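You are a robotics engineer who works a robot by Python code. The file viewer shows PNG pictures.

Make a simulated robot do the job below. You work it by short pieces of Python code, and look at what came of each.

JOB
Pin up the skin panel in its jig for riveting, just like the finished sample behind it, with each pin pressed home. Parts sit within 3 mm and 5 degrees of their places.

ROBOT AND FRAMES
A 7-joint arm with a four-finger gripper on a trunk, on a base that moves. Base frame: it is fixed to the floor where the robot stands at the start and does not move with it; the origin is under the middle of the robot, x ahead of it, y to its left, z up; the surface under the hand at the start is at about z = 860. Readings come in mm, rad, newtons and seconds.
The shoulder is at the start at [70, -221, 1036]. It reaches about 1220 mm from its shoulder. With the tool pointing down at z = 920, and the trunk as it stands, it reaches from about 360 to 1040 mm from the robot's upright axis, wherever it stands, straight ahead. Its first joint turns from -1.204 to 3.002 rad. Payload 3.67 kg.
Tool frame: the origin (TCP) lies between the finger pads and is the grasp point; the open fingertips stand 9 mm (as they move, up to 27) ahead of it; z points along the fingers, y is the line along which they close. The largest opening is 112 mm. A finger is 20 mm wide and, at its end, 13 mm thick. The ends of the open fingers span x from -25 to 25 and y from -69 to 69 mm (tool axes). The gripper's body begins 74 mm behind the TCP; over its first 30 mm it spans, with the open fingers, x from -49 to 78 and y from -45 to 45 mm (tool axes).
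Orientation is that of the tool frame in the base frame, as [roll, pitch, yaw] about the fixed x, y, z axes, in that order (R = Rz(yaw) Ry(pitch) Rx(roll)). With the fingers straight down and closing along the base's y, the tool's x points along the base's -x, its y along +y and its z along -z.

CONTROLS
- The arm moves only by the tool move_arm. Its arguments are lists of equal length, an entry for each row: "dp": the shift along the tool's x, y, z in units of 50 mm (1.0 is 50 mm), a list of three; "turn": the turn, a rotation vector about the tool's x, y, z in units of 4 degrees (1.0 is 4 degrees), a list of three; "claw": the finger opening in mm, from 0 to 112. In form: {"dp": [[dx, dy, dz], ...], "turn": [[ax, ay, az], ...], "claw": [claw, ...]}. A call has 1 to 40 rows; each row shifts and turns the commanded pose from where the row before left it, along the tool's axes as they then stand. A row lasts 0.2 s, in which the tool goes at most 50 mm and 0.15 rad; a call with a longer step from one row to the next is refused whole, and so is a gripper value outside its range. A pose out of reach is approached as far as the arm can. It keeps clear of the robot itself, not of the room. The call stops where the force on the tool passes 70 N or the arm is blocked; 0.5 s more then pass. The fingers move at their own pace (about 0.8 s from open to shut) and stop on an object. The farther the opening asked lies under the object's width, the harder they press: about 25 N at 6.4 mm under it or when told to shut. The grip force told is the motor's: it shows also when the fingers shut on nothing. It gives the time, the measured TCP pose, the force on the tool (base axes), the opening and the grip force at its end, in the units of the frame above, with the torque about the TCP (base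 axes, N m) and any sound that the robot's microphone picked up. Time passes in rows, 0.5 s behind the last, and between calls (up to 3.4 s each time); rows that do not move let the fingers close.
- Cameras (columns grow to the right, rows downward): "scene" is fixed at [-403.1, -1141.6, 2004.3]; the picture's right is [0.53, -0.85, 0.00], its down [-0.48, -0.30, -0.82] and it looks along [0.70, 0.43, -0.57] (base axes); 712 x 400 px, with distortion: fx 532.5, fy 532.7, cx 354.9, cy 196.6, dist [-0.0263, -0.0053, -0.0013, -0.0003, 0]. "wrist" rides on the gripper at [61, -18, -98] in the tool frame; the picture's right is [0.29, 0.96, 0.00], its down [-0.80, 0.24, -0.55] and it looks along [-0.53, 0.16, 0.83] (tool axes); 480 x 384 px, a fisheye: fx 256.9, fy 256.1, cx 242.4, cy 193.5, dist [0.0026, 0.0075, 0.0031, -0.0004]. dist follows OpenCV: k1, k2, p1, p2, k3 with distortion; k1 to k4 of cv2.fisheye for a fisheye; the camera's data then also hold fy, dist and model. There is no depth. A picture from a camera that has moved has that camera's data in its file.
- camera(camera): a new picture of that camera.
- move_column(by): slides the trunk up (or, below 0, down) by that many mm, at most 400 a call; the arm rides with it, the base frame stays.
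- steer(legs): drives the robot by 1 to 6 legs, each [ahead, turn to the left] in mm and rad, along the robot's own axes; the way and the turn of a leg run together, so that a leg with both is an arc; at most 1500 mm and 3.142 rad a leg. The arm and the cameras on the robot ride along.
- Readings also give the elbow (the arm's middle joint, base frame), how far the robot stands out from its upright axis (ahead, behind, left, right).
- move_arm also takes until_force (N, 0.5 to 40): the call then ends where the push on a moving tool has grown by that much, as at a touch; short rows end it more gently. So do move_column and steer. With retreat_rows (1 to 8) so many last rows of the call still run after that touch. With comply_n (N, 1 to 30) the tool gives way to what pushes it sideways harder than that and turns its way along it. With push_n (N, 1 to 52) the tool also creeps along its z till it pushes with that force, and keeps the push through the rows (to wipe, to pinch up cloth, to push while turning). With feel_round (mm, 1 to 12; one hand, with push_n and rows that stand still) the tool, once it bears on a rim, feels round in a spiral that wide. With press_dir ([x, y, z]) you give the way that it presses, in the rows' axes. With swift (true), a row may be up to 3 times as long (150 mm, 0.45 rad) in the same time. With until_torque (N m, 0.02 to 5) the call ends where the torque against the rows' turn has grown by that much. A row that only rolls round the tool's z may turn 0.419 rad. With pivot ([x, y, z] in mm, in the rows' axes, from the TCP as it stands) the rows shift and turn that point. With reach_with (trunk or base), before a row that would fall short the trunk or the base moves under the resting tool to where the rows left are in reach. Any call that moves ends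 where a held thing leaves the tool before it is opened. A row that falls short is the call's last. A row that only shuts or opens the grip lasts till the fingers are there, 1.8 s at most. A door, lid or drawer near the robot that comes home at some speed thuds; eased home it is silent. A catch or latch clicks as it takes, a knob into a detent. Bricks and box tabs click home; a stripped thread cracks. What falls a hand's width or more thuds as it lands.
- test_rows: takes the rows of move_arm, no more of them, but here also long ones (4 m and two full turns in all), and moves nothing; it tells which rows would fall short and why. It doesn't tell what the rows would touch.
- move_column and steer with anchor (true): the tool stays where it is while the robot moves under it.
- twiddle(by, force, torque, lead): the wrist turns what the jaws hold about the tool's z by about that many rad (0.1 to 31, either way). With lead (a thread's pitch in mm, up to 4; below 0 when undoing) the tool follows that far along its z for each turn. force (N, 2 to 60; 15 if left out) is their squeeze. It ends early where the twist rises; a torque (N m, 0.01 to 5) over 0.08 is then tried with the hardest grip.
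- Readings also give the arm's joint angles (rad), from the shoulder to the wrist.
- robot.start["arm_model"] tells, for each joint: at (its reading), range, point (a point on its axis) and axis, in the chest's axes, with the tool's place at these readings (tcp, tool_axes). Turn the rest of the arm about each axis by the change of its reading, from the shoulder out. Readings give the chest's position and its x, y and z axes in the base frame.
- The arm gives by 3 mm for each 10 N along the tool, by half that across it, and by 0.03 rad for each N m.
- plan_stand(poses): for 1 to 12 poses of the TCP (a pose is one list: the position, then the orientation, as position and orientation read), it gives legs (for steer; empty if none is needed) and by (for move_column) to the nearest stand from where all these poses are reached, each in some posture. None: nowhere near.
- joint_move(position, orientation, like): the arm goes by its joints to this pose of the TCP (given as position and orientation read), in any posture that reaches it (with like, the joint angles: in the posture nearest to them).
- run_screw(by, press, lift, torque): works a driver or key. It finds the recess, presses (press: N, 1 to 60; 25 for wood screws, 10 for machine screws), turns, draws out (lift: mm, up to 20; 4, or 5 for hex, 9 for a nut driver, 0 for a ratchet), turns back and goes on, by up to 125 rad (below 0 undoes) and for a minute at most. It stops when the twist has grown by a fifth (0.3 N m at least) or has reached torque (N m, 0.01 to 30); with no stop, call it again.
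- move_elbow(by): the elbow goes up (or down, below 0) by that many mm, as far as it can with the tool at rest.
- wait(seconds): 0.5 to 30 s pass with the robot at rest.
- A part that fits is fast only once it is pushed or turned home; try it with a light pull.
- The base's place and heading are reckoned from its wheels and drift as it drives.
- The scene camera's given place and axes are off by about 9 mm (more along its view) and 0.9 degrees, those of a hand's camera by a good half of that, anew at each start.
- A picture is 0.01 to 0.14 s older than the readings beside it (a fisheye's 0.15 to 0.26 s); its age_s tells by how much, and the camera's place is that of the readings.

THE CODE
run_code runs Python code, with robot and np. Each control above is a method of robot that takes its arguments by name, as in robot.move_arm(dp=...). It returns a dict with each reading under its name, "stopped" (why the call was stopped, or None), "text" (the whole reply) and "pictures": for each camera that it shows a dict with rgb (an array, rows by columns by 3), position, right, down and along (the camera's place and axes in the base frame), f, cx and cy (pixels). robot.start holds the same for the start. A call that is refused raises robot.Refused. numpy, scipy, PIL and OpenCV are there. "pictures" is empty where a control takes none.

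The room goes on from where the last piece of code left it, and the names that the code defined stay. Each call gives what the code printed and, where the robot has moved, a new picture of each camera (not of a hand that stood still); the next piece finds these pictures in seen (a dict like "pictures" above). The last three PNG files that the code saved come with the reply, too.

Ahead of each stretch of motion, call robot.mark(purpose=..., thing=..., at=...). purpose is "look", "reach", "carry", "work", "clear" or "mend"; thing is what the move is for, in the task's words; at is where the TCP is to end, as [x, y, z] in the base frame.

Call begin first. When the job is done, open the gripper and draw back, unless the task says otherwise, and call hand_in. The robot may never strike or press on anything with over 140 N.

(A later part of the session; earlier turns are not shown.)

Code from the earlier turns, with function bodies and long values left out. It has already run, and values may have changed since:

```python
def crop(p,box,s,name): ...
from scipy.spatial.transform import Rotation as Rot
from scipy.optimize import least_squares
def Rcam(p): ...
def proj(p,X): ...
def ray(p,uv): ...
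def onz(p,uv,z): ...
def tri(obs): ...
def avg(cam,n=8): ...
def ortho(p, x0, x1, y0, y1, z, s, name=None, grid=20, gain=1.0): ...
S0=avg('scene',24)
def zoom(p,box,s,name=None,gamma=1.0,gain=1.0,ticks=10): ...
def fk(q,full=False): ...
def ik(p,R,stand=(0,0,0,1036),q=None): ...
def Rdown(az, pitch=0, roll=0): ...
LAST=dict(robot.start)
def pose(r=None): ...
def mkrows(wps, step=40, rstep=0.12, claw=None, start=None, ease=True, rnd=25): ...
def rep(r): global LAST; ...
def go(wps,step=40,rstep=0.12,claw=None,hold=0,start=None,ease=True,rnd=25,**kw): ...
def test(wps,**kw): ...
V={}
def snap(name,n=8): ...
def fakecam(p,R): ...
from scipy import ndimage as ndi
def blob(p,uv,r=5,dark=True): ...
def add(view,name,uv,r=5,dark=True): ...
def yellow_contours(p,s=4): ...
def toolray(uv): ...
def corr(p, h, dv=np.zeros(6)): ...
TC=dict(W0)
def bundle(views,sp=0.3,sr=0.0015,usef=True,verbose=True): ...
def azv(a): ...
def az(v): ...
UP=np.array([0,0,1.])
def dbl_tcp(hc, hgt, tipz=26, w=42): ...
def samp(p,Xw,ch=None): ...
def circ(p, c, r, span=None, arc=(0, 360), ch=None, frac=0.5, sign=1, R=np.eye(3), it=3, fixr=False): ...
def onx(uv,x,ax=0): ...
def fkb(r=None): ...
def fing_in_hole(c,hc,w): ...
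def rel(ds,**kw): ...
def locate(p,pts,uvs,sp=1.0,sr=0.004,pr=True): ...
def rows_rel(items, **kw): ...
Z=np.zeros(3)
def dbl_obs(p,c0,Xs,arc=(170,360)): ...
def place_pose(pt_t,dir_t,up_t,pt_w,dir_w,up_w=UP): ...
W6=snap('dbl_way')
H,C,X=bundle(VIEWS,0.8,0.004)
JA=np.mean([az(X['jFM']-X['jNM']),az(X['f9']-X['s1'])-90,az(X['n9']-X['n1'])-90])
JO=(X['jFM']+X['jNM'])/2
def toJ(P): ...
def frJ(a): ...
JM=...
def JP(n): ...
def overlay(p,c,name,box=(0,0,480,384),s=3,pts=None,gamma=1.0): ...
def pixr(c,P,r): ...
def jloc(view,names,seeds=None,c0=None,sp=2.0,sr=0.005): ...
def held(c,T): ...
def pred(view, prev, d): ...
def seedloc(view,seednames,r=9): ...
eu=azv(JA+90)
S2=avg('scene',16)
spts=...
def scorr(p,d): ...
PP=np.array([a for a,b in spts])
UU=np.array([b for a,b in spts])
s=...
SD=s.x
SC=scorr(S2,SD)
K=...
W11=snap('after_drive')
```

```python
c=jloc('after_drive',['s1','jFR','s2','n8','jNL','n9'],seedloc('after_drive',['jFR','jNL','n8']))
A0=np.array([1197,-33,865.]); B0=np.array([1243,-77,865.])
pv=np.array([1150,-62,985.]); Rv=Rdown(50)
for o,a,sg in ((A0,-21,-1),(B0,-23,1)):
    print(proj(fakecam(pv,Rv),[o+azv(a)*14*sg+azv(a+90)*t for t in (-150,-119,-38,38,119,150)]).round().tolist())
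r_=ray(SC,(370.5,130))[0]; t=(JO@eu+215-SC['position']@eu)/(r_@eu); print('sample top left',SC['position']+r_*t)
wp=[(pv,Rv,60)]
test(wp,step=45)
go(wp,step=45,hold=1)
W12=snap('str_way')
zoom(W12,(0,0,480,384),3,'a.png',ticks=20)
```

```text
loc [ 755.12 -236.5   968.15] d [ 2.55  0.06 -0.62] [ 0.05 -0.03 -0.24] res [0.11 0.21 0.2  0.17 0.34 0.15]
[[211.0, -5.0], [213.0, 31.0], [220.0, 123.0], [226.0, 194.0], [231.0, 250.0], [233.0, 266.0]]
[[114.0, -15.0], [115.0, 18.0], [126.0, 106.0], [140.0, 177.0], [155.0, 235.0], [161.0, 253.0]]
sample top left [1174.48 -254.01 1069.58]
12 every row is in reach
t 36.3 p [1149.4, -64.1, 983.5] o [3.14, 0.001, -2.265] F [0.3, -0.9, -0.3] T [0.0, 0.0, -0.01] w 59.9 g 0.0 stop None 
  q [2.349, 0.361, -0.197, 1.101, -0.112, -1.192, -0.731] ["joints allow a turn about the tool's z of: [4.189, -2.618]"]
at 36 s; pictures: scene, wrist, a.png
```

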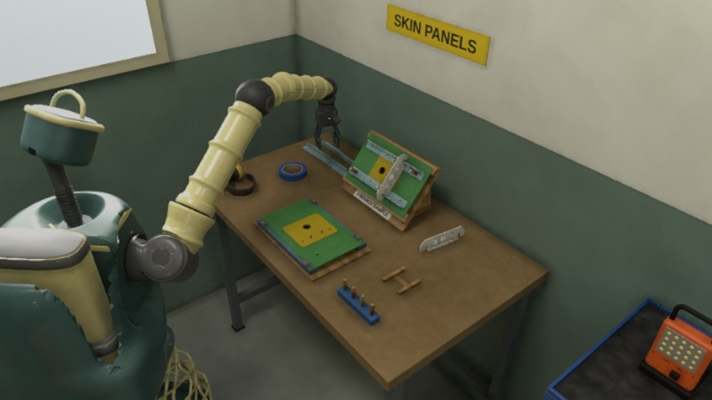

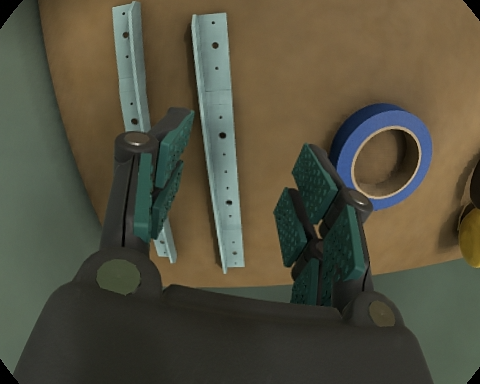

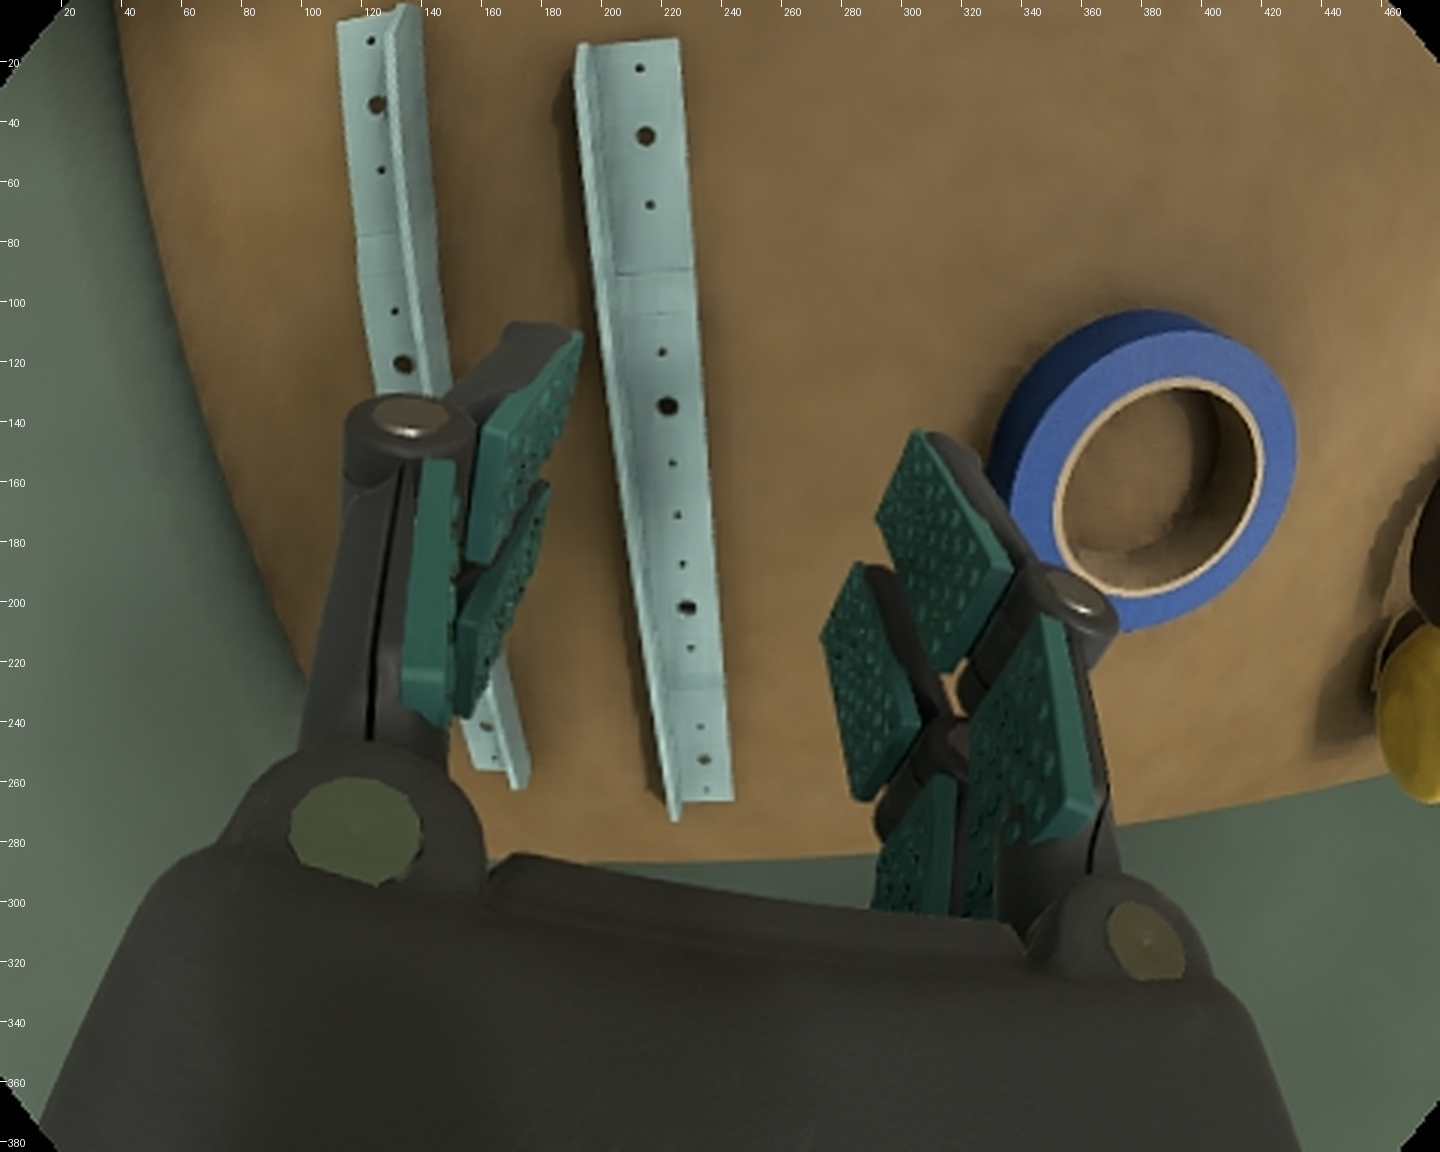

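```python
SU=np.array([-101.35,-81.4,-61.45,-17.8,0,19,37.9,56.85,75.8,93.55,137.35,157.3,177.2])-37.9
SZ=np.array([0,0,0,3,3,3,3,3,3,3,0,0,0.]); SBIG=[1,4,8,11]
SMOD=np.stack([0*SU,SU,SZ],-1)   # x across (as jig v), y along, z over the top of the flange's ends
C12=corr(W12,H)
uA=[(212.7,22.3),(214.7,44.7),(216.3,67.7),(220.3,116.7),(222,134.7),(223.7,153.7),(225.3,171),(227,187.3),(228.5,202),(229.7,215.3),(233,241.7),(234.3,252.5),(235,262.5)]
uA={i:blob(W12,u,6 if i in SBIG else 3.2) for i,u in enumerate(uA)}
uB={i:blob(W12,u,4.5 if i in SBIG else 3) for i,u in {0:(123,13),1:(125,34.3),2:(126.7,56),3:(131,103),4:(133.7,120.7),11:(161.7,241.3),12:(164,252)}.items()}
def fit4(c,M,obs,x0):
    I=list(obs); U=np.array([obs[i] for i in I]); Mi=np.array([M[i] for i in I])
    f=lambda x:(proj(c,Mi@Rot.from_euler('z',x[3],degrees=True).as_matrix().T+x[:3])-U).ravel()
    s=least_squares(f,x0); print(s.x,np.linalg.norm(s.fun.reshape(-1,2),axis=1))
    return s.x[:3],Rot.from_euler('z',s.x[3],degrees=True).as_matrix()
oA,RA=fit4(C12,SMOD,uA,[1185,-28,866,-21]); oB,RB=fit4(C12,SMOD,uB,[1255,-80,866,-23])
for o,R in ((oA,RA),(oB,RB)):
    for i in SBIG:
        try:
            cc,d,e=circ(C12,o+R@SMOD[i],3.2,span=2.2,frac=0.5); print(i,R.T@(cc-o)-SMOD[i],d,e)
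        except Exception as ex: print(i,'hidden')
def inobj(c,uv,o,R,ax,val):
    r=R.T@ray(c,uv)[0]; p=R.T@(c['position']-o); return p+r*(val-p[ax])/r[ax]
zoom(W12,(105,0,235,60),11,'a.png',ticks=5)
zoom(W12,(145,225,250,280),13,'b.png',ticks=5)
```

```text
[1185.72  -17.32  860.71  -20.23] [0.11 0.27 0.22 0.27 0.25 0.14 0.09 0.11 0.36 0.12 0.08 0.18 0.26]
[1256.78  -66.84  860.29  -23.34] [0.25 0.62 0.25 0.35 0.02 0.46 0.65]
1 [-0.22 -0.14  0.  ] 5.32 0.07
4 [-0.28 -0.15  0.  ] 6.12 0.06
8 [-0.27 -0.32  0.  ] 6.04 0.16
11 [-0.38  0.14  0.  ] 5.04 0.06
1 [-0.54 -0.19  0.  ] 6.17 0.17
4 [0.05 0.11 0.  ] 6.62 0.17
8 hidden
11 [0.24 0.65 0.  ] 5.95 0.1
at 36 s; pictures: a.png, b.png
```

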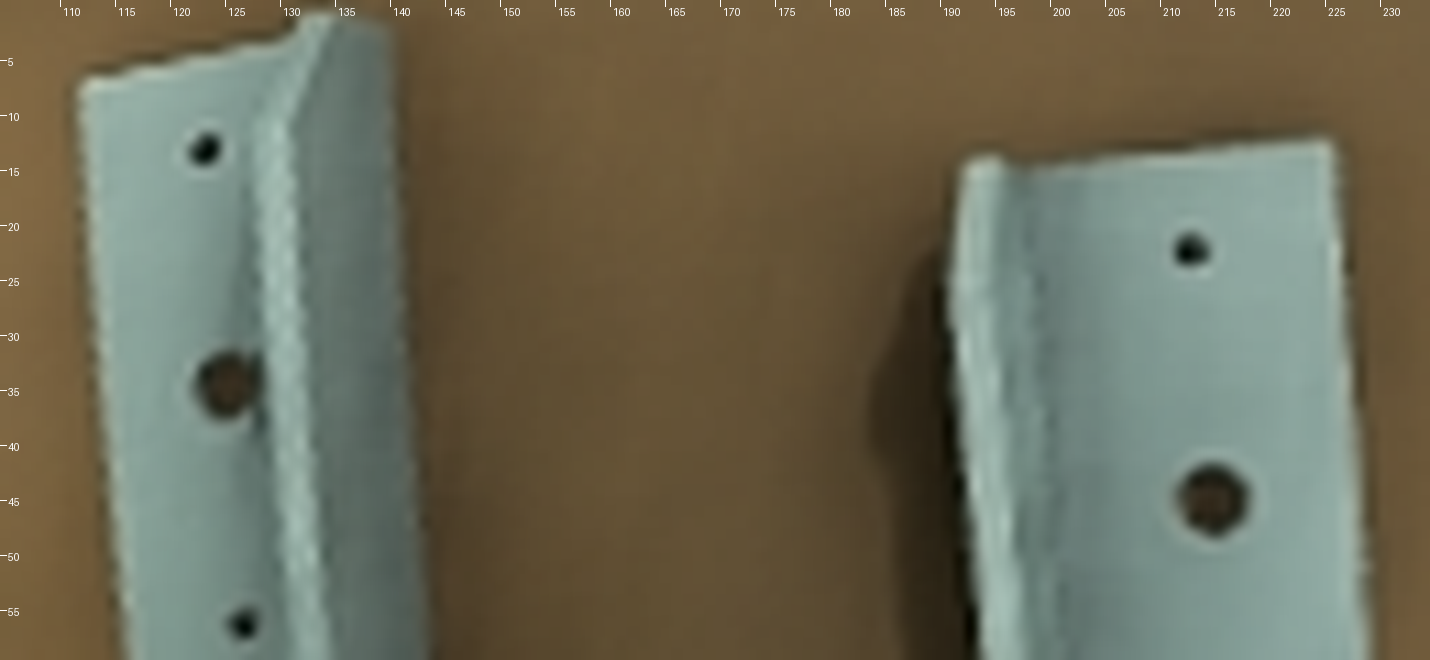

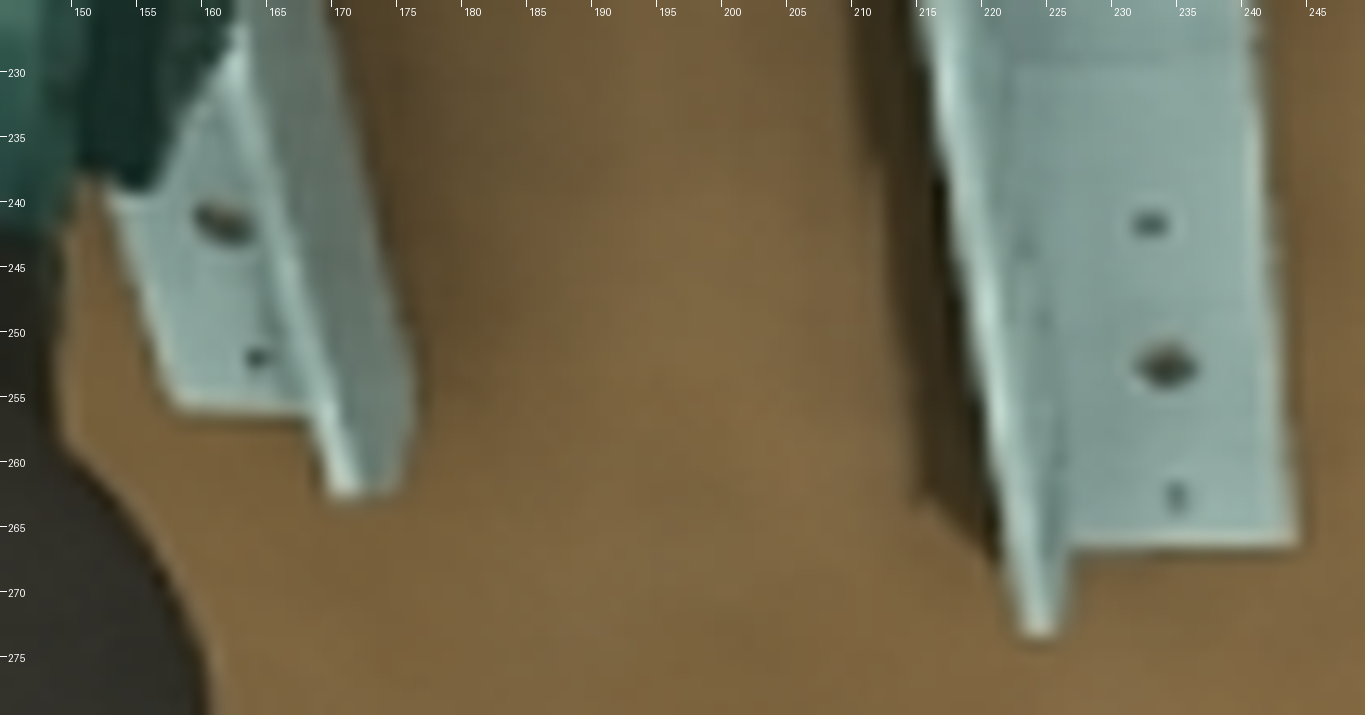

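```python
b=inobj(C12,(141.7,40),oB,RB,2,-3); print('B base',b); t=inobj(C12,(132.5,40),oB,RB,0,b[0]); print('B top',t, inobj(C12,(129.2,40),oB,RB,2,t[2]))
print('A top',inobj(C12,(192.3,45),oA,RA,2,t[2]),inobj(C12,(196.2,45),oA,RA,2,t[2]),'A root',inobj(C12,(200,45),oA,RA,2,0),'edge',inobj(C12,(228,45),oA,RA,2,0),'ends',inobj(C12,(225.5,12.2),oA,RA,2,0),inobj(C12,(244.3,266.4),oA,RA,2,0))
print('A top far',inobj(C12,(219,245),oA,RA,2,t[2]),inobj(C12,(221.3,245),oA,RA,2,t[2]))
```

```text
B base [ -14.18 -112.18   -3.  ]
B top [ -14.18 -112.66   17.69] [ -11.29 -113.11   17.69]
A top [  15.26 -121.36   17.69] [  12.25 -120.99   17.69] A root [  12.1  -120.65    0.  ] edge [ -11.03 -118.5     0.  ] ends [ -10.77 -147.02    0.  ] [-11.63 147.33  -0.  ]
A top far [14.41 86.67 17.69] [11.78 86.76 17.69]
at 36 s; pictures: none, as the robot has not moved
```

```python
T=corr(TC,H)
print([ (x,proj(T,[x,13,32.5]).round().tolist(),proj(T,[x,-13,32.5]).round().tolist()) for x in (80,87,93,99,105)])
def str_tcp(o,R,side,hgt,off=-20): return o+R@np.array([13.1*side,off,hgt]),R@Rdown(90)
p,R=str_tcp(oA,RA,1,53)
go([(p+UP*15,R,30),(p,R,30)],step=30,hold=1)
W13=snap('A_hover'); C13=corr(W13,H)
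overlay(W13,C13,'a.png',pts={str(i):oA+RA@SMOD[i] for i in range(13)})
```

```text
[(80, [308.0, 33.0], [258.0, 16.0]), (87, [312.0, 21.0], [263.0, 3.0]), (93, [316.0, 10.0], [266.0, -8.0]), (99, [320.0, -0.0], [270.0, -18.0]), (105, [323.0, -10.0], [273.0, -29.0])]
t 37.8 p [1192.0, -38.2, 914.2] o [-3.139, 0.001, -1.927] F [-1.1, 0.4, 0.3] T [-0.03, -0.05, 0.02] w 30.0 g 0.0 stop None 
  q [2.182, 0.398, -0.08, 0.948, -0.169, -1.192, -1.028] ["joints allow a turn about the tool's z of: [4.538, -2.269]"]
at 38 s; pictures: scene, wrist, a.png
```

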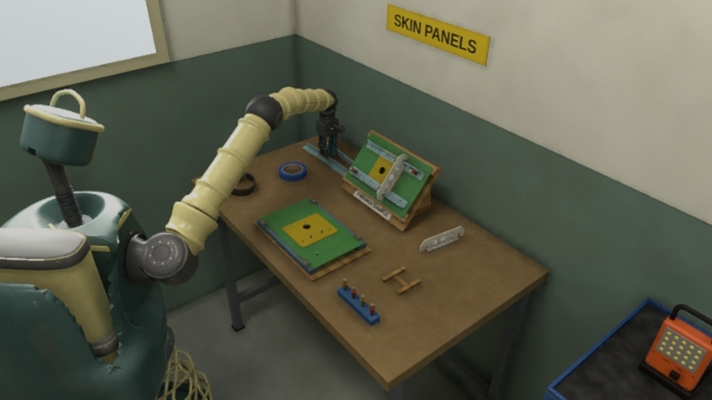

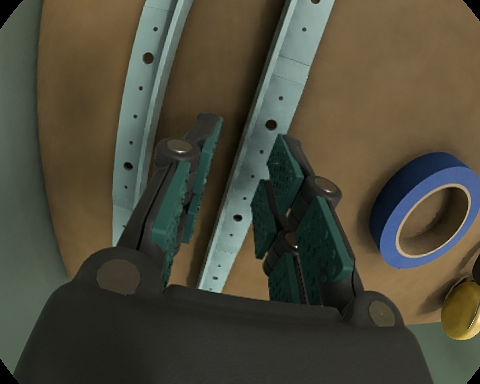

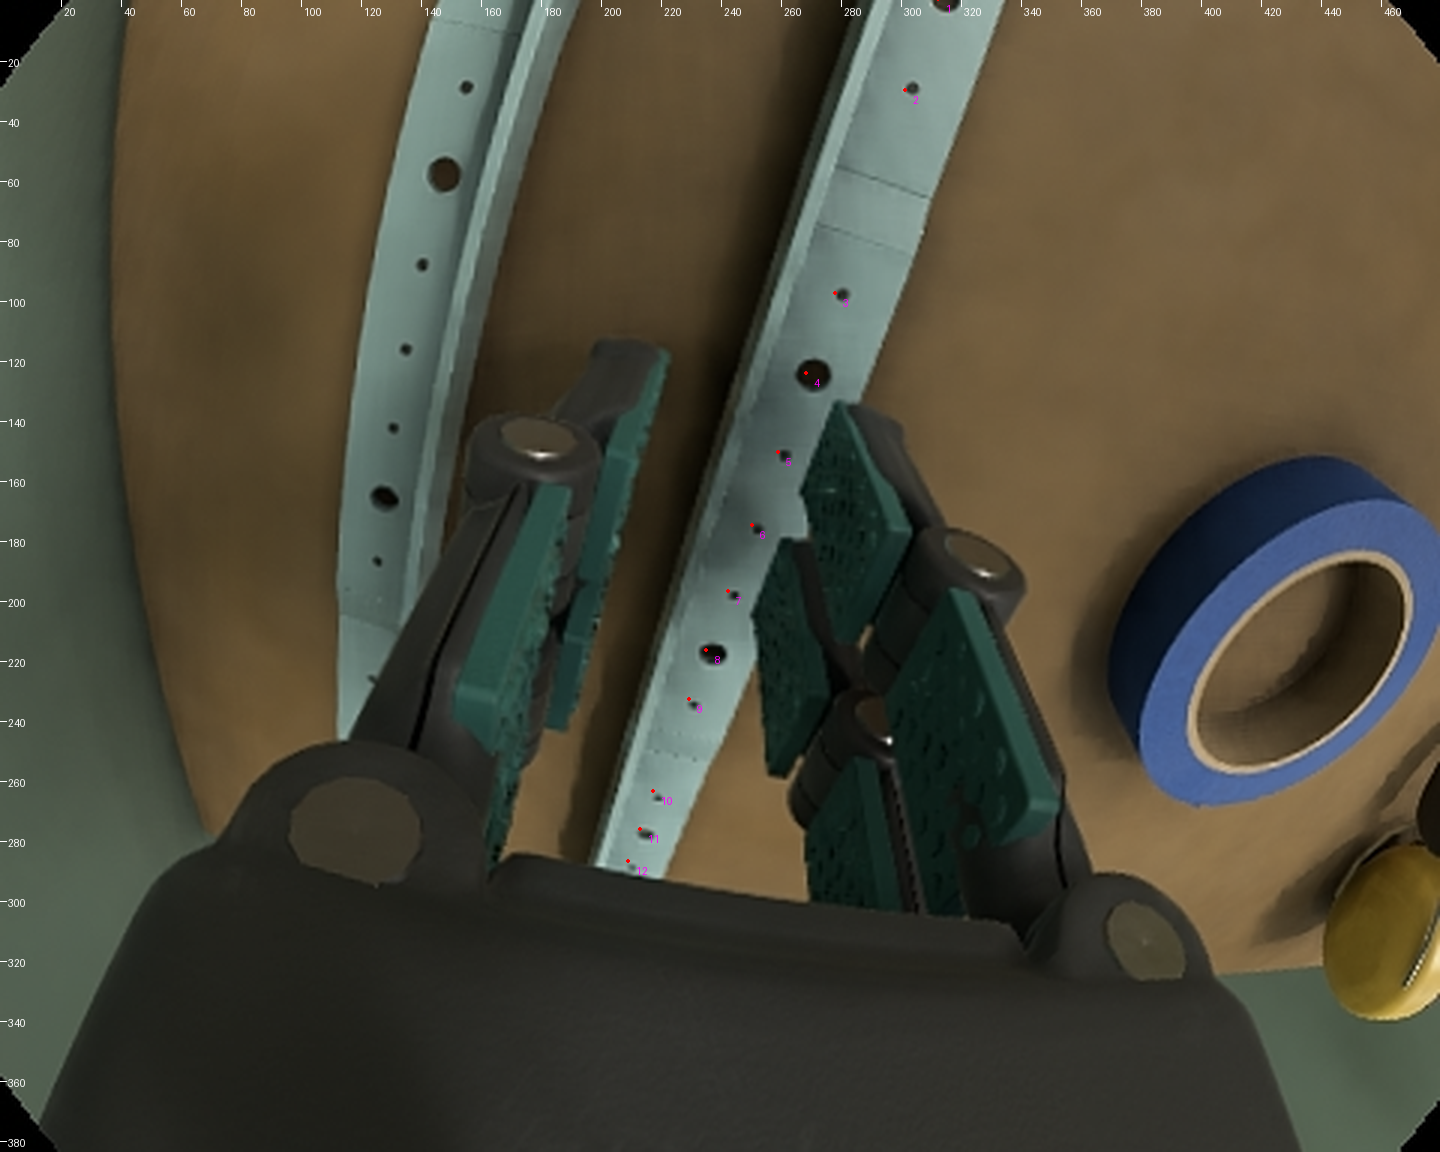

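```python
def sfit(view,o,R,idx,shift=(0,0),c=None):
    p=V[view]; c=c or corr(p,H); sh=np.array(shift,float)
    for it in range(2):
        ob={i:blob(p,proj(c,o+R@SMOD[i])+sh,pixr(c,o+R@SMOD[i],3.2 if i in SBIG else 1.3)+2) for i in idx}
        o,R=fit4(c,SMOD,ob,[*o,az(R[:,0])]); sh=0
    return o,R
oA,RA=sfit('A_hover',oA,RA,range(2,12),(2.3,1))
oB2,RB2=fit4(C13,SMOD,{i:blob(W13,u,8 if i in SBIG else 4) for i,u in {3:(155,28.7),4:(147.7,57.5),5:(140.3,87.7),6:(134.7,116),7:(130.7,142),8:(127.7,165.3),9:(125.3,186.5)}.items()},[*oB,-23])
p,R=str_tcp(oA,RA,1,33,-29)
go([(p+UP*10,R,24),(p,R,20)],step=8,rnd=3,start=(C13['tcpc'],C13['Rtc']))
W14=snap('A_low'); C14=corr(W14,H)
overlay(W14,C14,'a.png',pts={str(i):oA+RA@SMOD[i] for i in range(13)})
```

```text
[1184.32  -17.44  863.05  -19.95] [0.16 0.08 0.09 0.15 0.17 0.1  0.54 0.31 0.4  0.22]
[1184.32  -17.44  863.05  -19.95] [0.16 0.08 0.08 0.15 0.17 0.1  0.54 0.31 0.4  0.22]
[1255.27  -66.69  863.18  -23.47] [0.37 0.85 0.3  0.25 0.14 0.54 0.46]
t 39.2 p [1185.6, -50.3, 897.4] o [3.14, 0.001, -1.919] F [0.9, 1.1, 0.2] T [0.0, 0.01, -0.01] w 21.0 g 0.0 stop None 
  q [2.189, 0.414, -0.086, 0.99, -0.178, -1.154, -1.044] ["joints allow a turn about the tool's z of: [4.538, -2.269]"]
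at 39 s; pictures: scene, wrist, a.png
```

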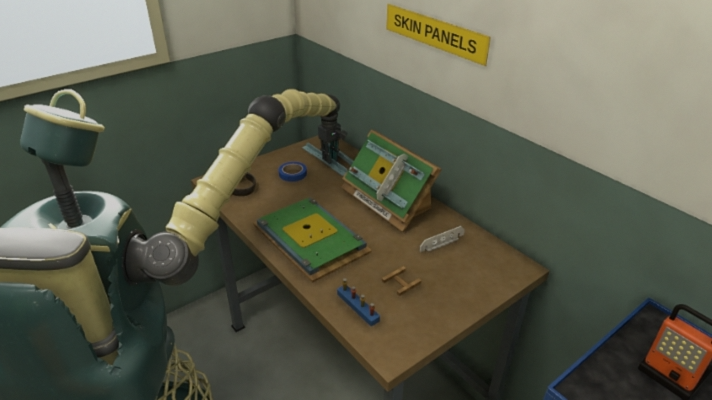

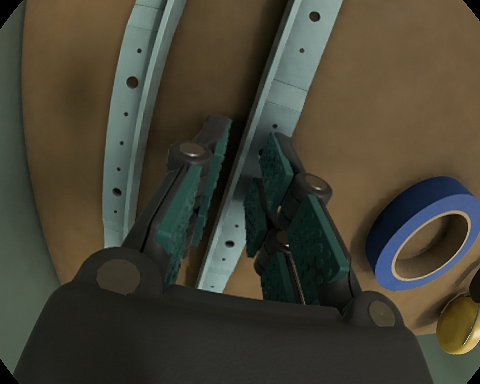

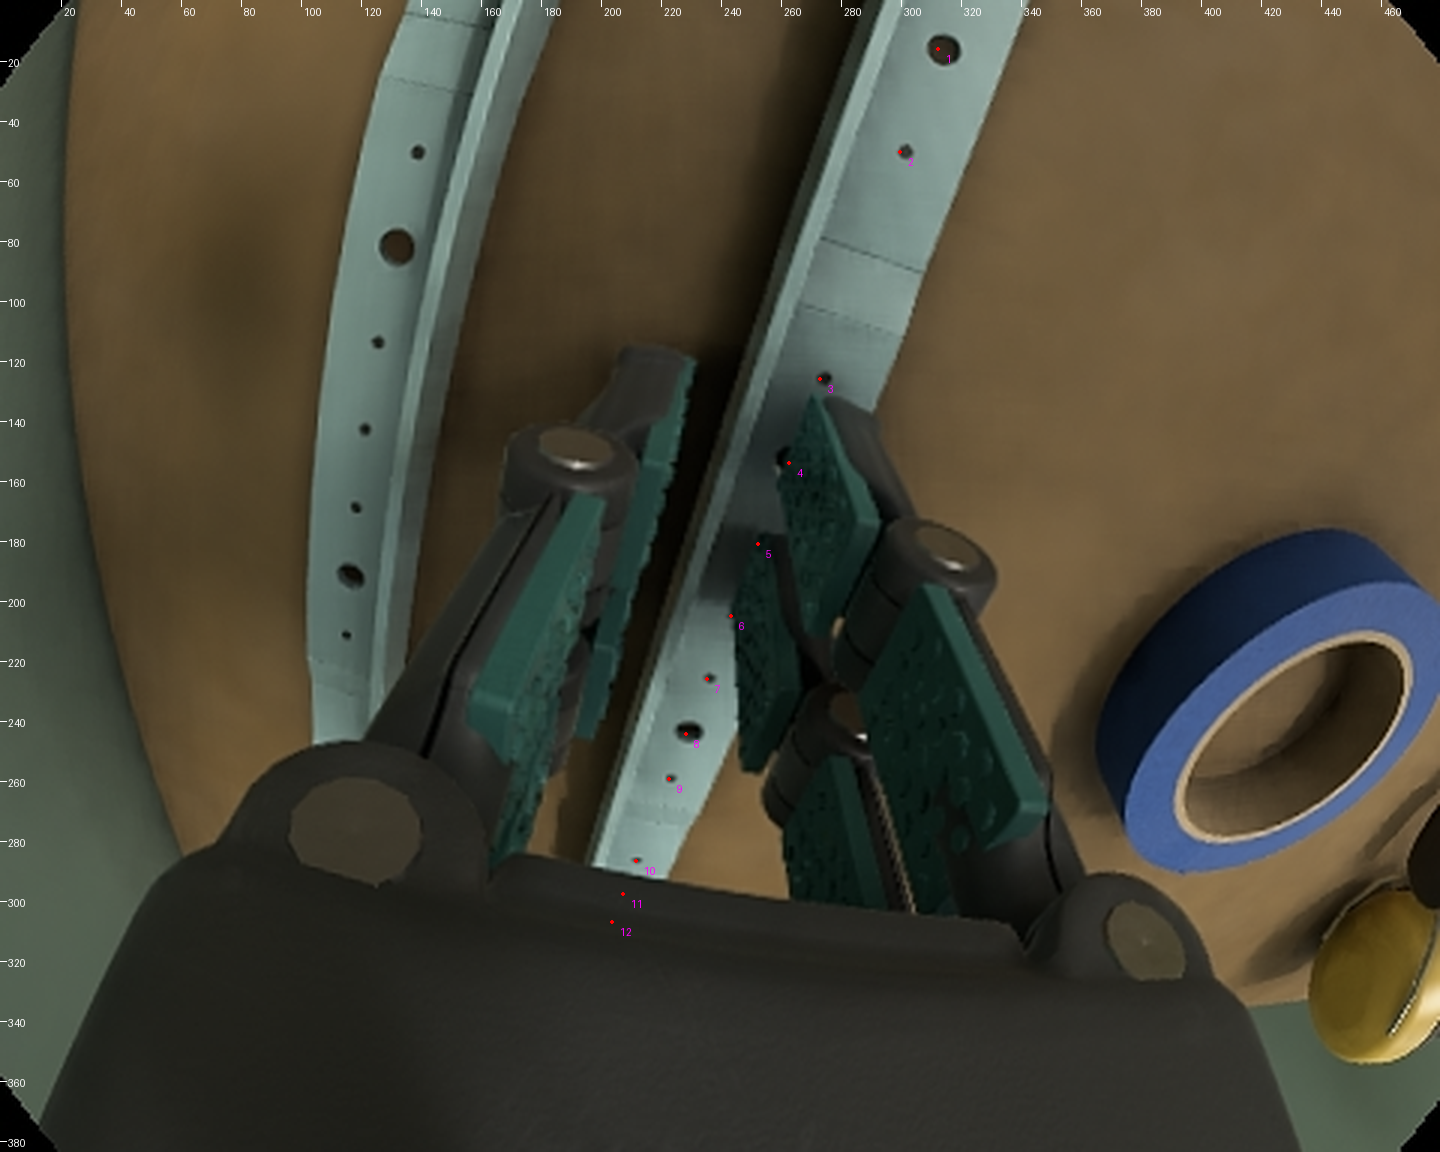

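```python
oA,RA=sfit('A_low',oA,RA,[1,2,3,7,8,9,10],(1,0))
oAt=C14['Rtc'].T@(oA-C14['tcpc']); RAt=C14['Rtc'].T@RA; print(oAt,np.degrees(Rot.from_matrix(RAt@Rdown(90)).as_rotvec()))
rows_rel([(Z,0),(Z,0)])
W15=snap('A_grip')
robot.mark(purpose='carry',thing='first stringer',at=frJ([53.8+13.1,9,36]).tolist())
if LAST['width']<5 and LAST['grip_force']>10:
    rel([UP*25],step=10)
W16=snap('A_lift')
overlay(W16,T,'a.png',(200,0,380,160),7,pts={str(i):oAt+RAt@SMOD[i] for i in range(13)})
print([blob(W16,u,r)-blob(W15,u,r) for u,r in [((314,16),9),((301,50),6)]])
```

```text
[1183.62  -17.45  862.78  -20.12] [0.06 0.18 0.27 0.14 0.57 0.16 0.17]
[1183.62  -17.45  862.78  -20.12] [0.06 0.18 0.27 0.14 0.57 0.16 0.17]
[-29.28  12.86  34.99] [-0.02  0.17  0.33]
t 39.9 p [1185.7, -49.9, 897.6] o [3.14, 0.001, -1.919] F [0.3, 0.0, -0.2] T [-0.03, 0.0, -0.04] w 3.0 g 21.3 stop None 
  q [2.189, 0.414, -0.086, 0.99, -0.178, -1.155, -1.042] ['mean force: [-0.01, -0.23, 0.33]', "joints allow a turn about the tool's z of: [4.538, -2.269]"]
t 41.0 p [1185.9, -51.2, 922.7] o [3.14, 0.001, -1.919] F [-0.5, 0.6, -1.5] T [-0.05, -0.04, -0.02] w 3.0 g 21.4 stop None 
  q [2.211, 0.41, -0.089, 0.977, -0.18, -1.19, -1.044] ["joints allow a turn about the tool's z of: [4.538, -2.269]"]
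[array([-0.14, -0.13]), array([-0.24, -0.09])]
at 41 s; pictures: scene, wrist, a.png
```

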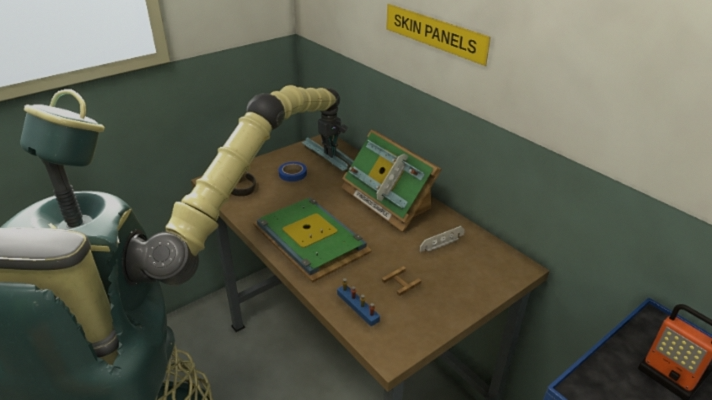

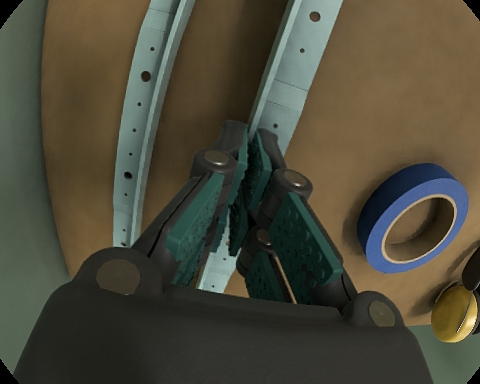

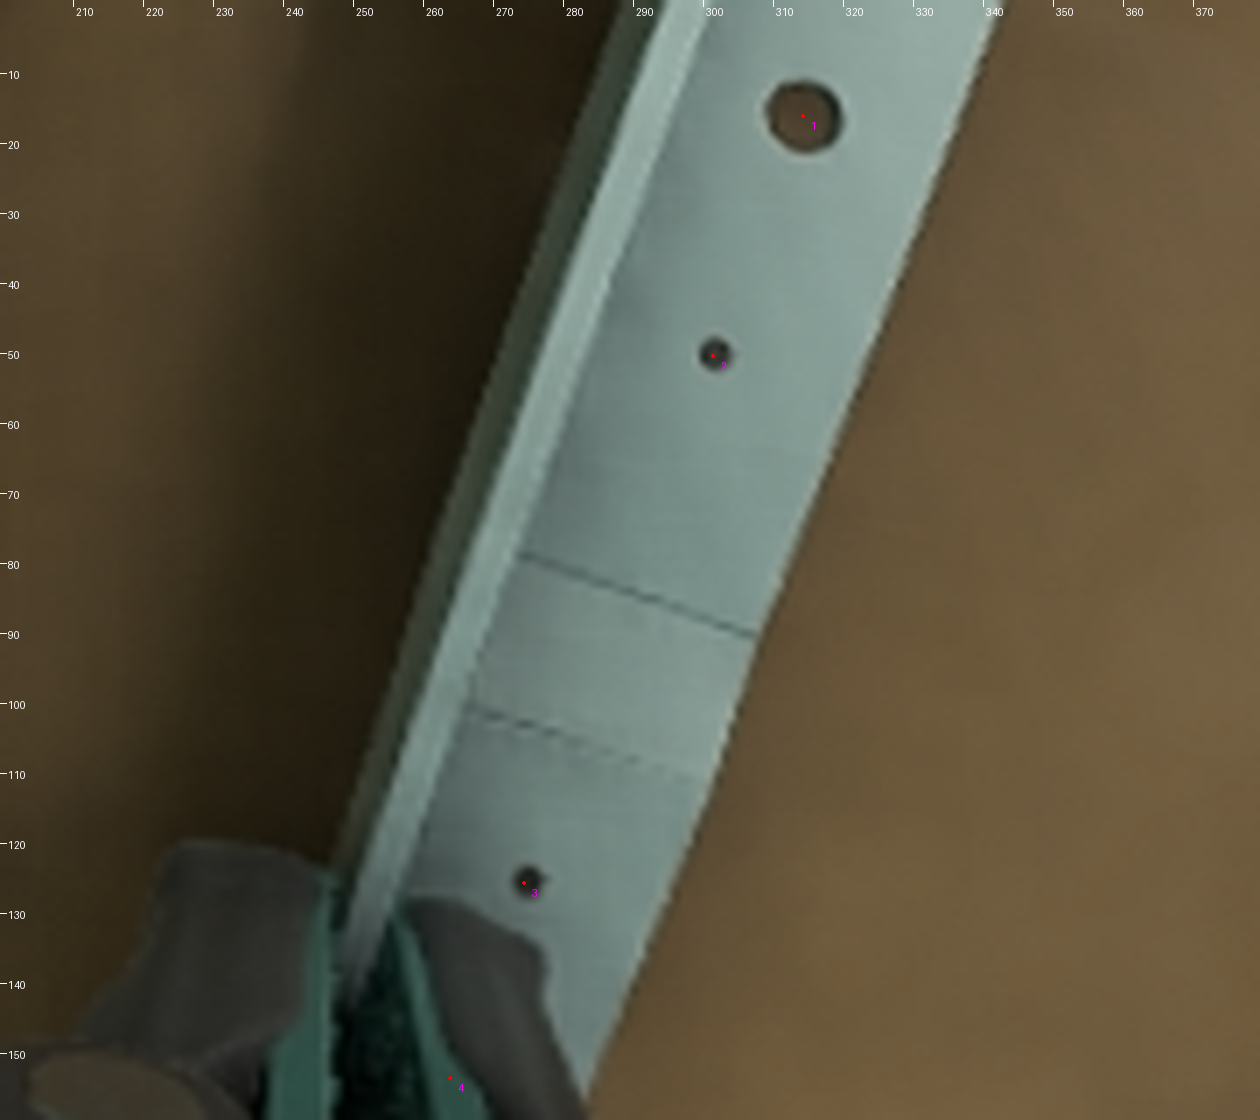

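```python
def fit6(c,M,obs,o,R,sp=1.0,sr=(0.004,0.004,0.01)):
    I=list(obs); U=np.array([obs[i] for i in I]); Mi=np.array([M[i] for i in I])
    def mk(x): return o+R@x[:3],R@Rot.from_rotvec(x[3:]).as_matrix()
    def f(x):
        a,b=mk(x); return np.r_[(proj(c,Mi@b.T+a)-U).ravel()/.2,x[:3]/sp,x[3:]/sr]
    s=least_squares(f,np.zeros(6),x_scale=[1,1,1,.01,.01,.01]); print('fit6',s.x[:3],np.degrees(s.x[3:]),np.linalg.norm(s.fun[:-6].reshape(-1,2),axis=1)*.2)
    return mk(s.x)
def sobs(p,c,o,R,idx): return {i:blob(p,proj(c,o+R@SMOD[i]),pixr(c,o+R@SMOD[i],3.2 if i in SBIG else 1.3)+2) for i in idx}
oAt,RAt=fit6(T,SMOD,sobs(W16,T,oAt,RAt,[1,2,3,9,10]),oAt,RAt)
print(oAt,np.degrees(Rot.from_matrix(RAt@Rdown(90)).as_rotvec()))
print([(h,proj(C['dbl_way'],frJ([53.8,157.3,h])).round(1).tolist()) for h in (0,8,10,12,14)])
RJ=Rot.from_euler('z',JA,degrees=True).as_matrix()
def tool_for(ot,Rt_,ow,Rw): R=Rw@Rt_.T; return ow-R@ot,R
pA,RAp=tool_for(oAt,RAt,frJ([53.75,37.9,3]),RJ); print(pA,toJ(pose()[0]))
w1=frJ([225,385,70]); 
wp=[(frJ([320,408,65]),RAp),(w1,RAp),(pA+UP*35,RAp),(pA+UP*20,RAp)]
test(wp,step=35)
go(wp,step=35,hold=1)
W17=snap('A_over'); overlay(W17,corr(W17,H),'a.png')
```

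```text
fit6 [-0.47 -0.11 -0.3 ] [-0.04  0.    0.15] [0.14 0.15 0.08 0.08 0.02]
[-29.17  13.33  35.29] [-0.02  0.21  0.18]
[(0, [428.6, 206.9]), (8, [430.6, 213.0]), (10, [431.0, 214.6]), (12, [431.5, 216.2]), (14, [432.0, 217.7])]
[ 784.62 -327.36  931.88] [344.99 408.77  29.01]
18 every row is in reach
t 45.2 p [784.9, -327.6, 953.4] o [3.14, -0.002, -1.928] F [-0.4, -0.1, -0.3] T [-0.02, 0.0, 0.0] w 3.0 g 22.1 stop None 
  q [2.941, 0.262, -0.822, 2.108, -0.042, -0.707, -1.538] ["joints allow a turn about the tool's z of: [5.585, -1.396]"]
at 45 s; pictures: scene, wrist, a.png
```

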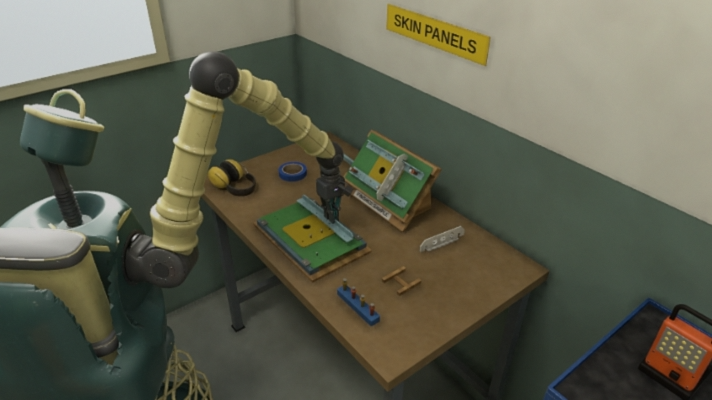

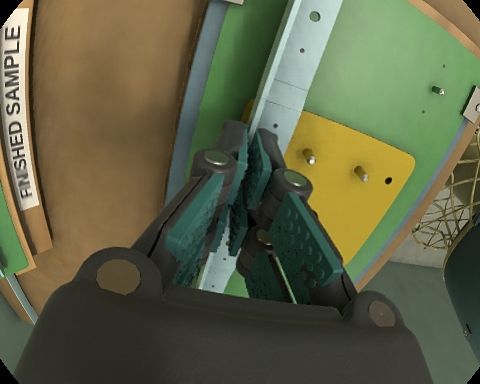

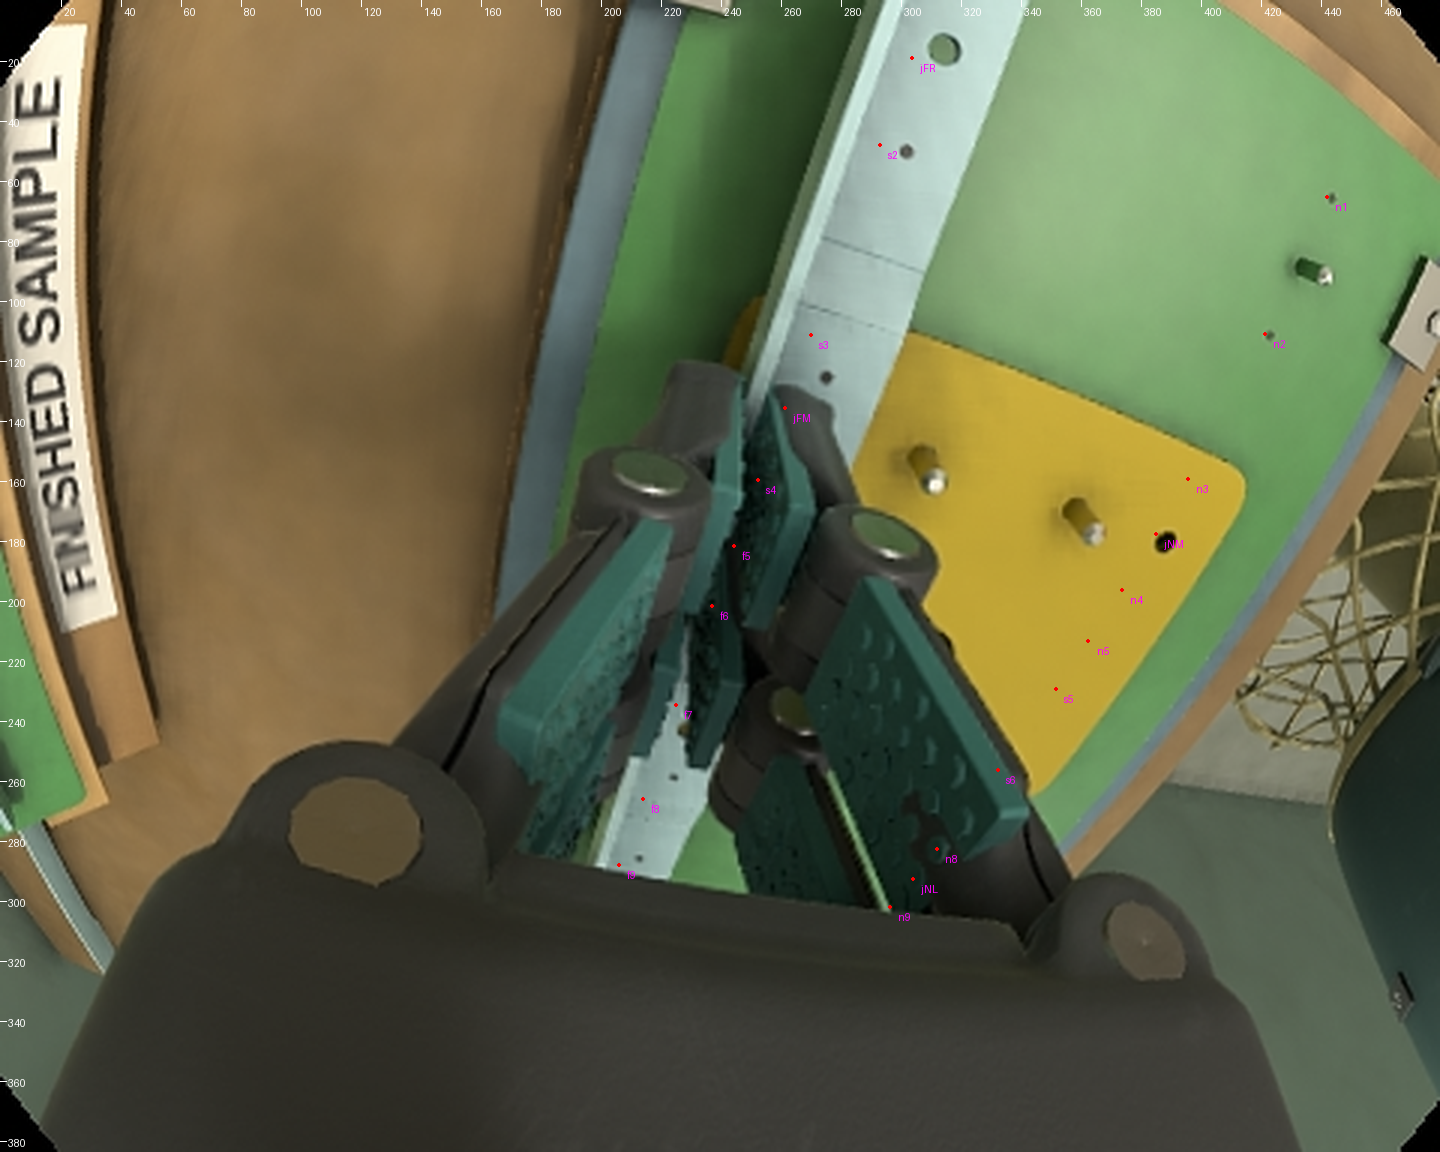

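```python
def sampc(p,Xw):
    uv=proj(p,Xw); a=p['rgb'].astype(float)
    return np.stack([ndi.map_coordinates(a[...,k],[uv[...,1],uv[...,0]],order=1,mode='nearest') for k in range(3)],-1)
def edgepts(c,P0,P1,n=12,span=3.5,minc=15):
    # returns pixel positions of the edge near the horizontal line P0-P1
    P0=np.array(P0,float);P1=np.array(P1,float); d=(P1-P0)/np.linalg.norm(P1-P0); out=[]; a=c['rgb'].astype(float)
    for t in np.linspace(0,1,n):
        P=P0+(P1-P0)*t; uv=proj(c,P); tg=proj(c,P+d)-uv; tg/=np.linalg.norm(tg); nr=np.array([-tg[1],tg[0]])
        if not(4<uv[0]<475 and 4<uv[1]<378): continue
        ok=True
        for it in range(3):
            s=np.linspace(-span,span,57); U=uv+s[:,None,None]*nr+np.linspace(-2,2,5)[None,:,None]*tg
            g=np.stack([ndi.map_coordinates(a[...,k],[U[...,1],U[...,0]],order=1,mode='nearest').mean(1) for k in range(3)],-1)
            A=g[:6].mean(0);B=g[-6:].mean(0); dd=B-A
            if np.linalg.norm(dd)<minc: ok=False;break
            f=(g-A)@dd/(dd@dd)-0.5; k=np.where((f[:-1]<0)&(f[1:]>=0))[0]
            if len(k)==0: ok=False;break
            k=k[np.argmax((f[1:]-f[:-1])[k])]; uv=uv+nr*(s[k]+(s[1]-s[0])*(-f[k])/(f[k+1]-f[k]))
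        if ok: out.append(uv)
    return np.array(out)
def edgeJ(c,a,b,n=10):
    e=edgepts(c,frJ(a),frJ(b),n); return toJ(onz(c,e,JO[2]+a[2]))
for v,uvs in [('look1',[(200,104),(300,131),(390,164),(147.5,50),(460,145)]),('dbl_done',[(100,161),(230,193),(15,95),(400,140)]),('A_over',[(205,70),(410,215),(440,22),(350,127),(380,210)])]:
    print(v,toJ(onz(C.get(v) or corr(V[v],H),uvs,JO[2])).round(1).tolist())
```

```text
look1 [[101.1, -73.6, 0.0], [101.1, 26.7, 0.0], [103.0, 144.4, 0.0], [51.6, -125.6, 0.0], [34.0, 199.3, 0.0]]
dbl_done [[101.6, -39.5, 0.0], [104.0, 92.7, 0.0], [34.1, -124.9, 0.0], [-10.9, 199.4, 0.0]]
A_over [[100.5, -32.1, 0.0], [-107.7, 25.7, 0.0], [-37.2, -128.8, 0.0], [-3.2, -26.5, 0.0], [-69.4, 29.9, 0.0]]
at 45 s; pictures: none, as the robot has not moved
```

```python
for v,a,b,k in [('look1',(101.5,-55,0),(101.5,135,0),0),('start',(101.5,-55,0),(101.5,5,0),0),('dbl_done',(101.5,-60,0),(101.5,-10,0),0),('dbl_done',(101.5,60,0),(101.5,110,0),0),
                ('start',(-101.5,-55,0),(-101.5,135,0),0),('look1',(0,-125,0),(85,-125,0),1),('start',(-85,-125,0),(85,-125,0),1),('dbl_done',(-10,-125,0),(85,-125,0),1),('dbl_done',(-80,200,0),(40,200,0),1),('dbl_on2',(-80,200,0),(40,200,0),1),
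                ('dbl_done',(-45,-25,3),(55,-25,3),1),('after_drive',(-45,-25,3),(55,-25,3),1),('dbl_done',(-55,101,3),(55,101,3),1),('dbl_done',(70,55,3),(70,90,3),0),('after_drive',(70,55,3),(70,90,3),0)]:
    print(v,a,edgeJ(C[v],a,b)[:,k])
```

```text
look1 (101.5, -55, 0) [99.48 99.4  99.36 99.49 99.28 99.28 99.3  99.2  99.28 99.09]
start (101.5, -55, 0) [ 99.6   99.73  99.89  99.95  99.67  99.66  99.68  99.86 100.    99.86]
dbl_done (101.5, -60, 0) [98.6  98.79 98.81 98.61 98.72 98.76 98.77 98.78 98.69 98.68]
dbl_done (101.5, 60, 0) [104.82  98.99  98.66  98.68  98.9   98.95  98.91 100.11  98.69  99.53]
start (-101.5, -55, 0) [-99.54 -99.43 -99.35 -99.38 -99.44 -99.42 -99.24 -99.29 -99.56 -99.37]
look1 (0, -125, 0) [-125.92 -125.96 -126.01 -126.05 -126.12 -126.04 -126.11 -126.14 -126.13]
start (-85, -125, 0) [-126.39 -126.17 -126.3  -126.25 -126.24 -126.21 -126.31 -126.52 -126.42 -126.51]
dbl_done (-10, -125, 0) [-125.85 -125.78 -125.73 -125.75 -125.79 -125.69 -125.77 -125.59 -125.64]
dbl_done (-80, 200, 0) [202.12 201.99 201.98 201.97 201.91 201.89 201.78 201.98 201.85 201.85]
dbl_on2 (-80, 200, 0) [201.84 201.7  201.75 201.78 201.49 201.71 201.5  201.46 201.42]
dbl_done (-45, -25, 3) [-26.93 -26.94 -26.95 -26.95 -26.92 -26.97 -27.03 -27.05 -27.03 -27.11]
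after_drive (-45, -25, 3) [-26.67 -26.82 -26.82 -26.85 -26.81 -26.86 -26.88 -26.96 -26.91 -27.  ]
dbl_done (-55, 101, 3) [102.58 102.55 102.45 102.39 102.38 102.42 102.36 102.21 102.24 102.18]
dbl_done (70, 55, 3) [69.91 71.72 71.81 71.82 71.84 71.9  71.92 71.84 71.8 ]
after_drive (70, 55, 3) [69.31 72.02 72.   71.95 72.04 72.13 72.08 72.07 72.03 71.96]
at 45 s; pictures: none, as the robot has not moved
```

```python
EDG={'sF':(0,99.4,0,0),'sN':(0,-99.4,0,0),'sR':(1,-126.0,0,0),'sL':(1,201.8,0,0),'dR':(1,-26.9,3,-0.002),'dL':(1,102.4,3,-0.002),'dF':(0,71.7,3,0),'dN':(0,-71.7,3,0)}
def eline(k,t0,t1):
    ax,val,z,sl=EDG[k]
    return [(val+sl*t,t,z) if ax==0 else (t,val+sl*t,z) for t in (t0,t1)]
FE={n:(np.array([*JM[n],0]),3.5 if n in('jNM','jFM') else 2.8 if n[0]=='j' else 1.4) for n in JM}
FE.update(NM3=(np.array([-53.77,-0.15,3]),3.5),FM3=(np.array([53.78,-0.2,3]),3.5))
def jloc2(view,names,edges,seedr=7,seeds=None,sp=2.5,sr=0.003,pr=True):
    p=V[view]; c=corr(p,H); PTS=np.array([frJ(FE[n][0]) for n in names])
    sd=seeds or {n:blob(p,proj(c,P),seedr+(FE[n][1]>2)*3) for n,P in zip(names,PTS)}
    c=locate(p,[frJ(FE[n][0]) for n in sd],list(sd.values()),sp,0.005,pr=False)
    for it in range(2):
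        uvs=np.array([blob(p,proj(c,P),pixr(c,P,FE[n][1])+2) for n,P in zip(names,PTS)])
        E=[edgepts(c,*frJ(eline(*e))) for e in edges]
        def parts(d):
            cc=corr(p,H,d[:6]); r=[(proj(cc,PTS)-uvs).ravel()/.2]
            for j,(e,ep) in enumerate(zip(edges,E)):
                ax,val,z,sl=EDG[e[0]]; q=toJ(onz(cc,ep,JO[2]+z)); r.append((q[:,ax]-val-sl*q[:,1-ax]-d[6+j])/0.25)
            return r+[d[:3]/sp,d[3:6]/[sr,sr,0.008],d[6:]/0.3]
        s=least_squares(lambda d:np.concatenate(parts(d)),np.zeros(6+len(E)),x_scale=[1,1,1,.01,.01,.01]+[1]*len(E))
        s=least_squares(lambda d:np.concatenate(parts(d)),s.x,x_scale=[1,1,1,.01,.01,.01]+[1]*len(E),loss='cauchy',f_scale=2)
        c=corr(p,H,s.x[:6])
    r=parts(s.x)
    if pr: print('loc',c['tcpc'],'d',s.x[:3],np.degrees(s.x[3:6]),'pts',np.linalg.norm(r[0].reshape(-1,2),axis=1)*.2,'edges',[(e[0],len(a),round(float(np.std(a))*.25,2),round(float(o),2)) for e,a,o in zip(edges,r[1:],s.x[6:])])
    C[view]=c; return c
EA=[('sF',-60,5),('sN',-20,70),('dR',-58,20),('dN',-8,50),('sR',-70,-35)]
c=jloc2('A_over',['n1','n2','NM3'],EA)
oAt,RAt=fit6(T,SMOD,sobs(W17,T,oAt,RAt,[1,2,3,9,10]),oAt,RAt)
def sheld(c,o,R): return held(c,{i:o+R@SMOD[i] for i in (1,4,11)})
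print(sheld(c,oAt,RAt))
```

```text
loc [ 785.59 -327.63  952.41] d [ 0.99 -1.04 -0.99] [ 0.17  0.   -0.28] pts [0.05 0.3  0.16] edges [('sF', 12, 0.07, -0.08), ('sN', 12, 0.11, 0.23), ('dR', 12, 0.09, 0.04), ('dN', 12, 0.05, -0.03), ('sR', 12, 0.09, 0.0)]
fit6 [ 0.07 -0.09  0.13] [-0.09  0.   -0.03] [0.25 0.21 0.11 0.16 0.07]
{1: array([ 54.61, -81.49,  24.14]), 4: array([54.71, -0.07, 26.79]), 11: array([ 54.88, 157.21,  23.11])}
at 45 s; pictures: none, as the robot has not moved
```

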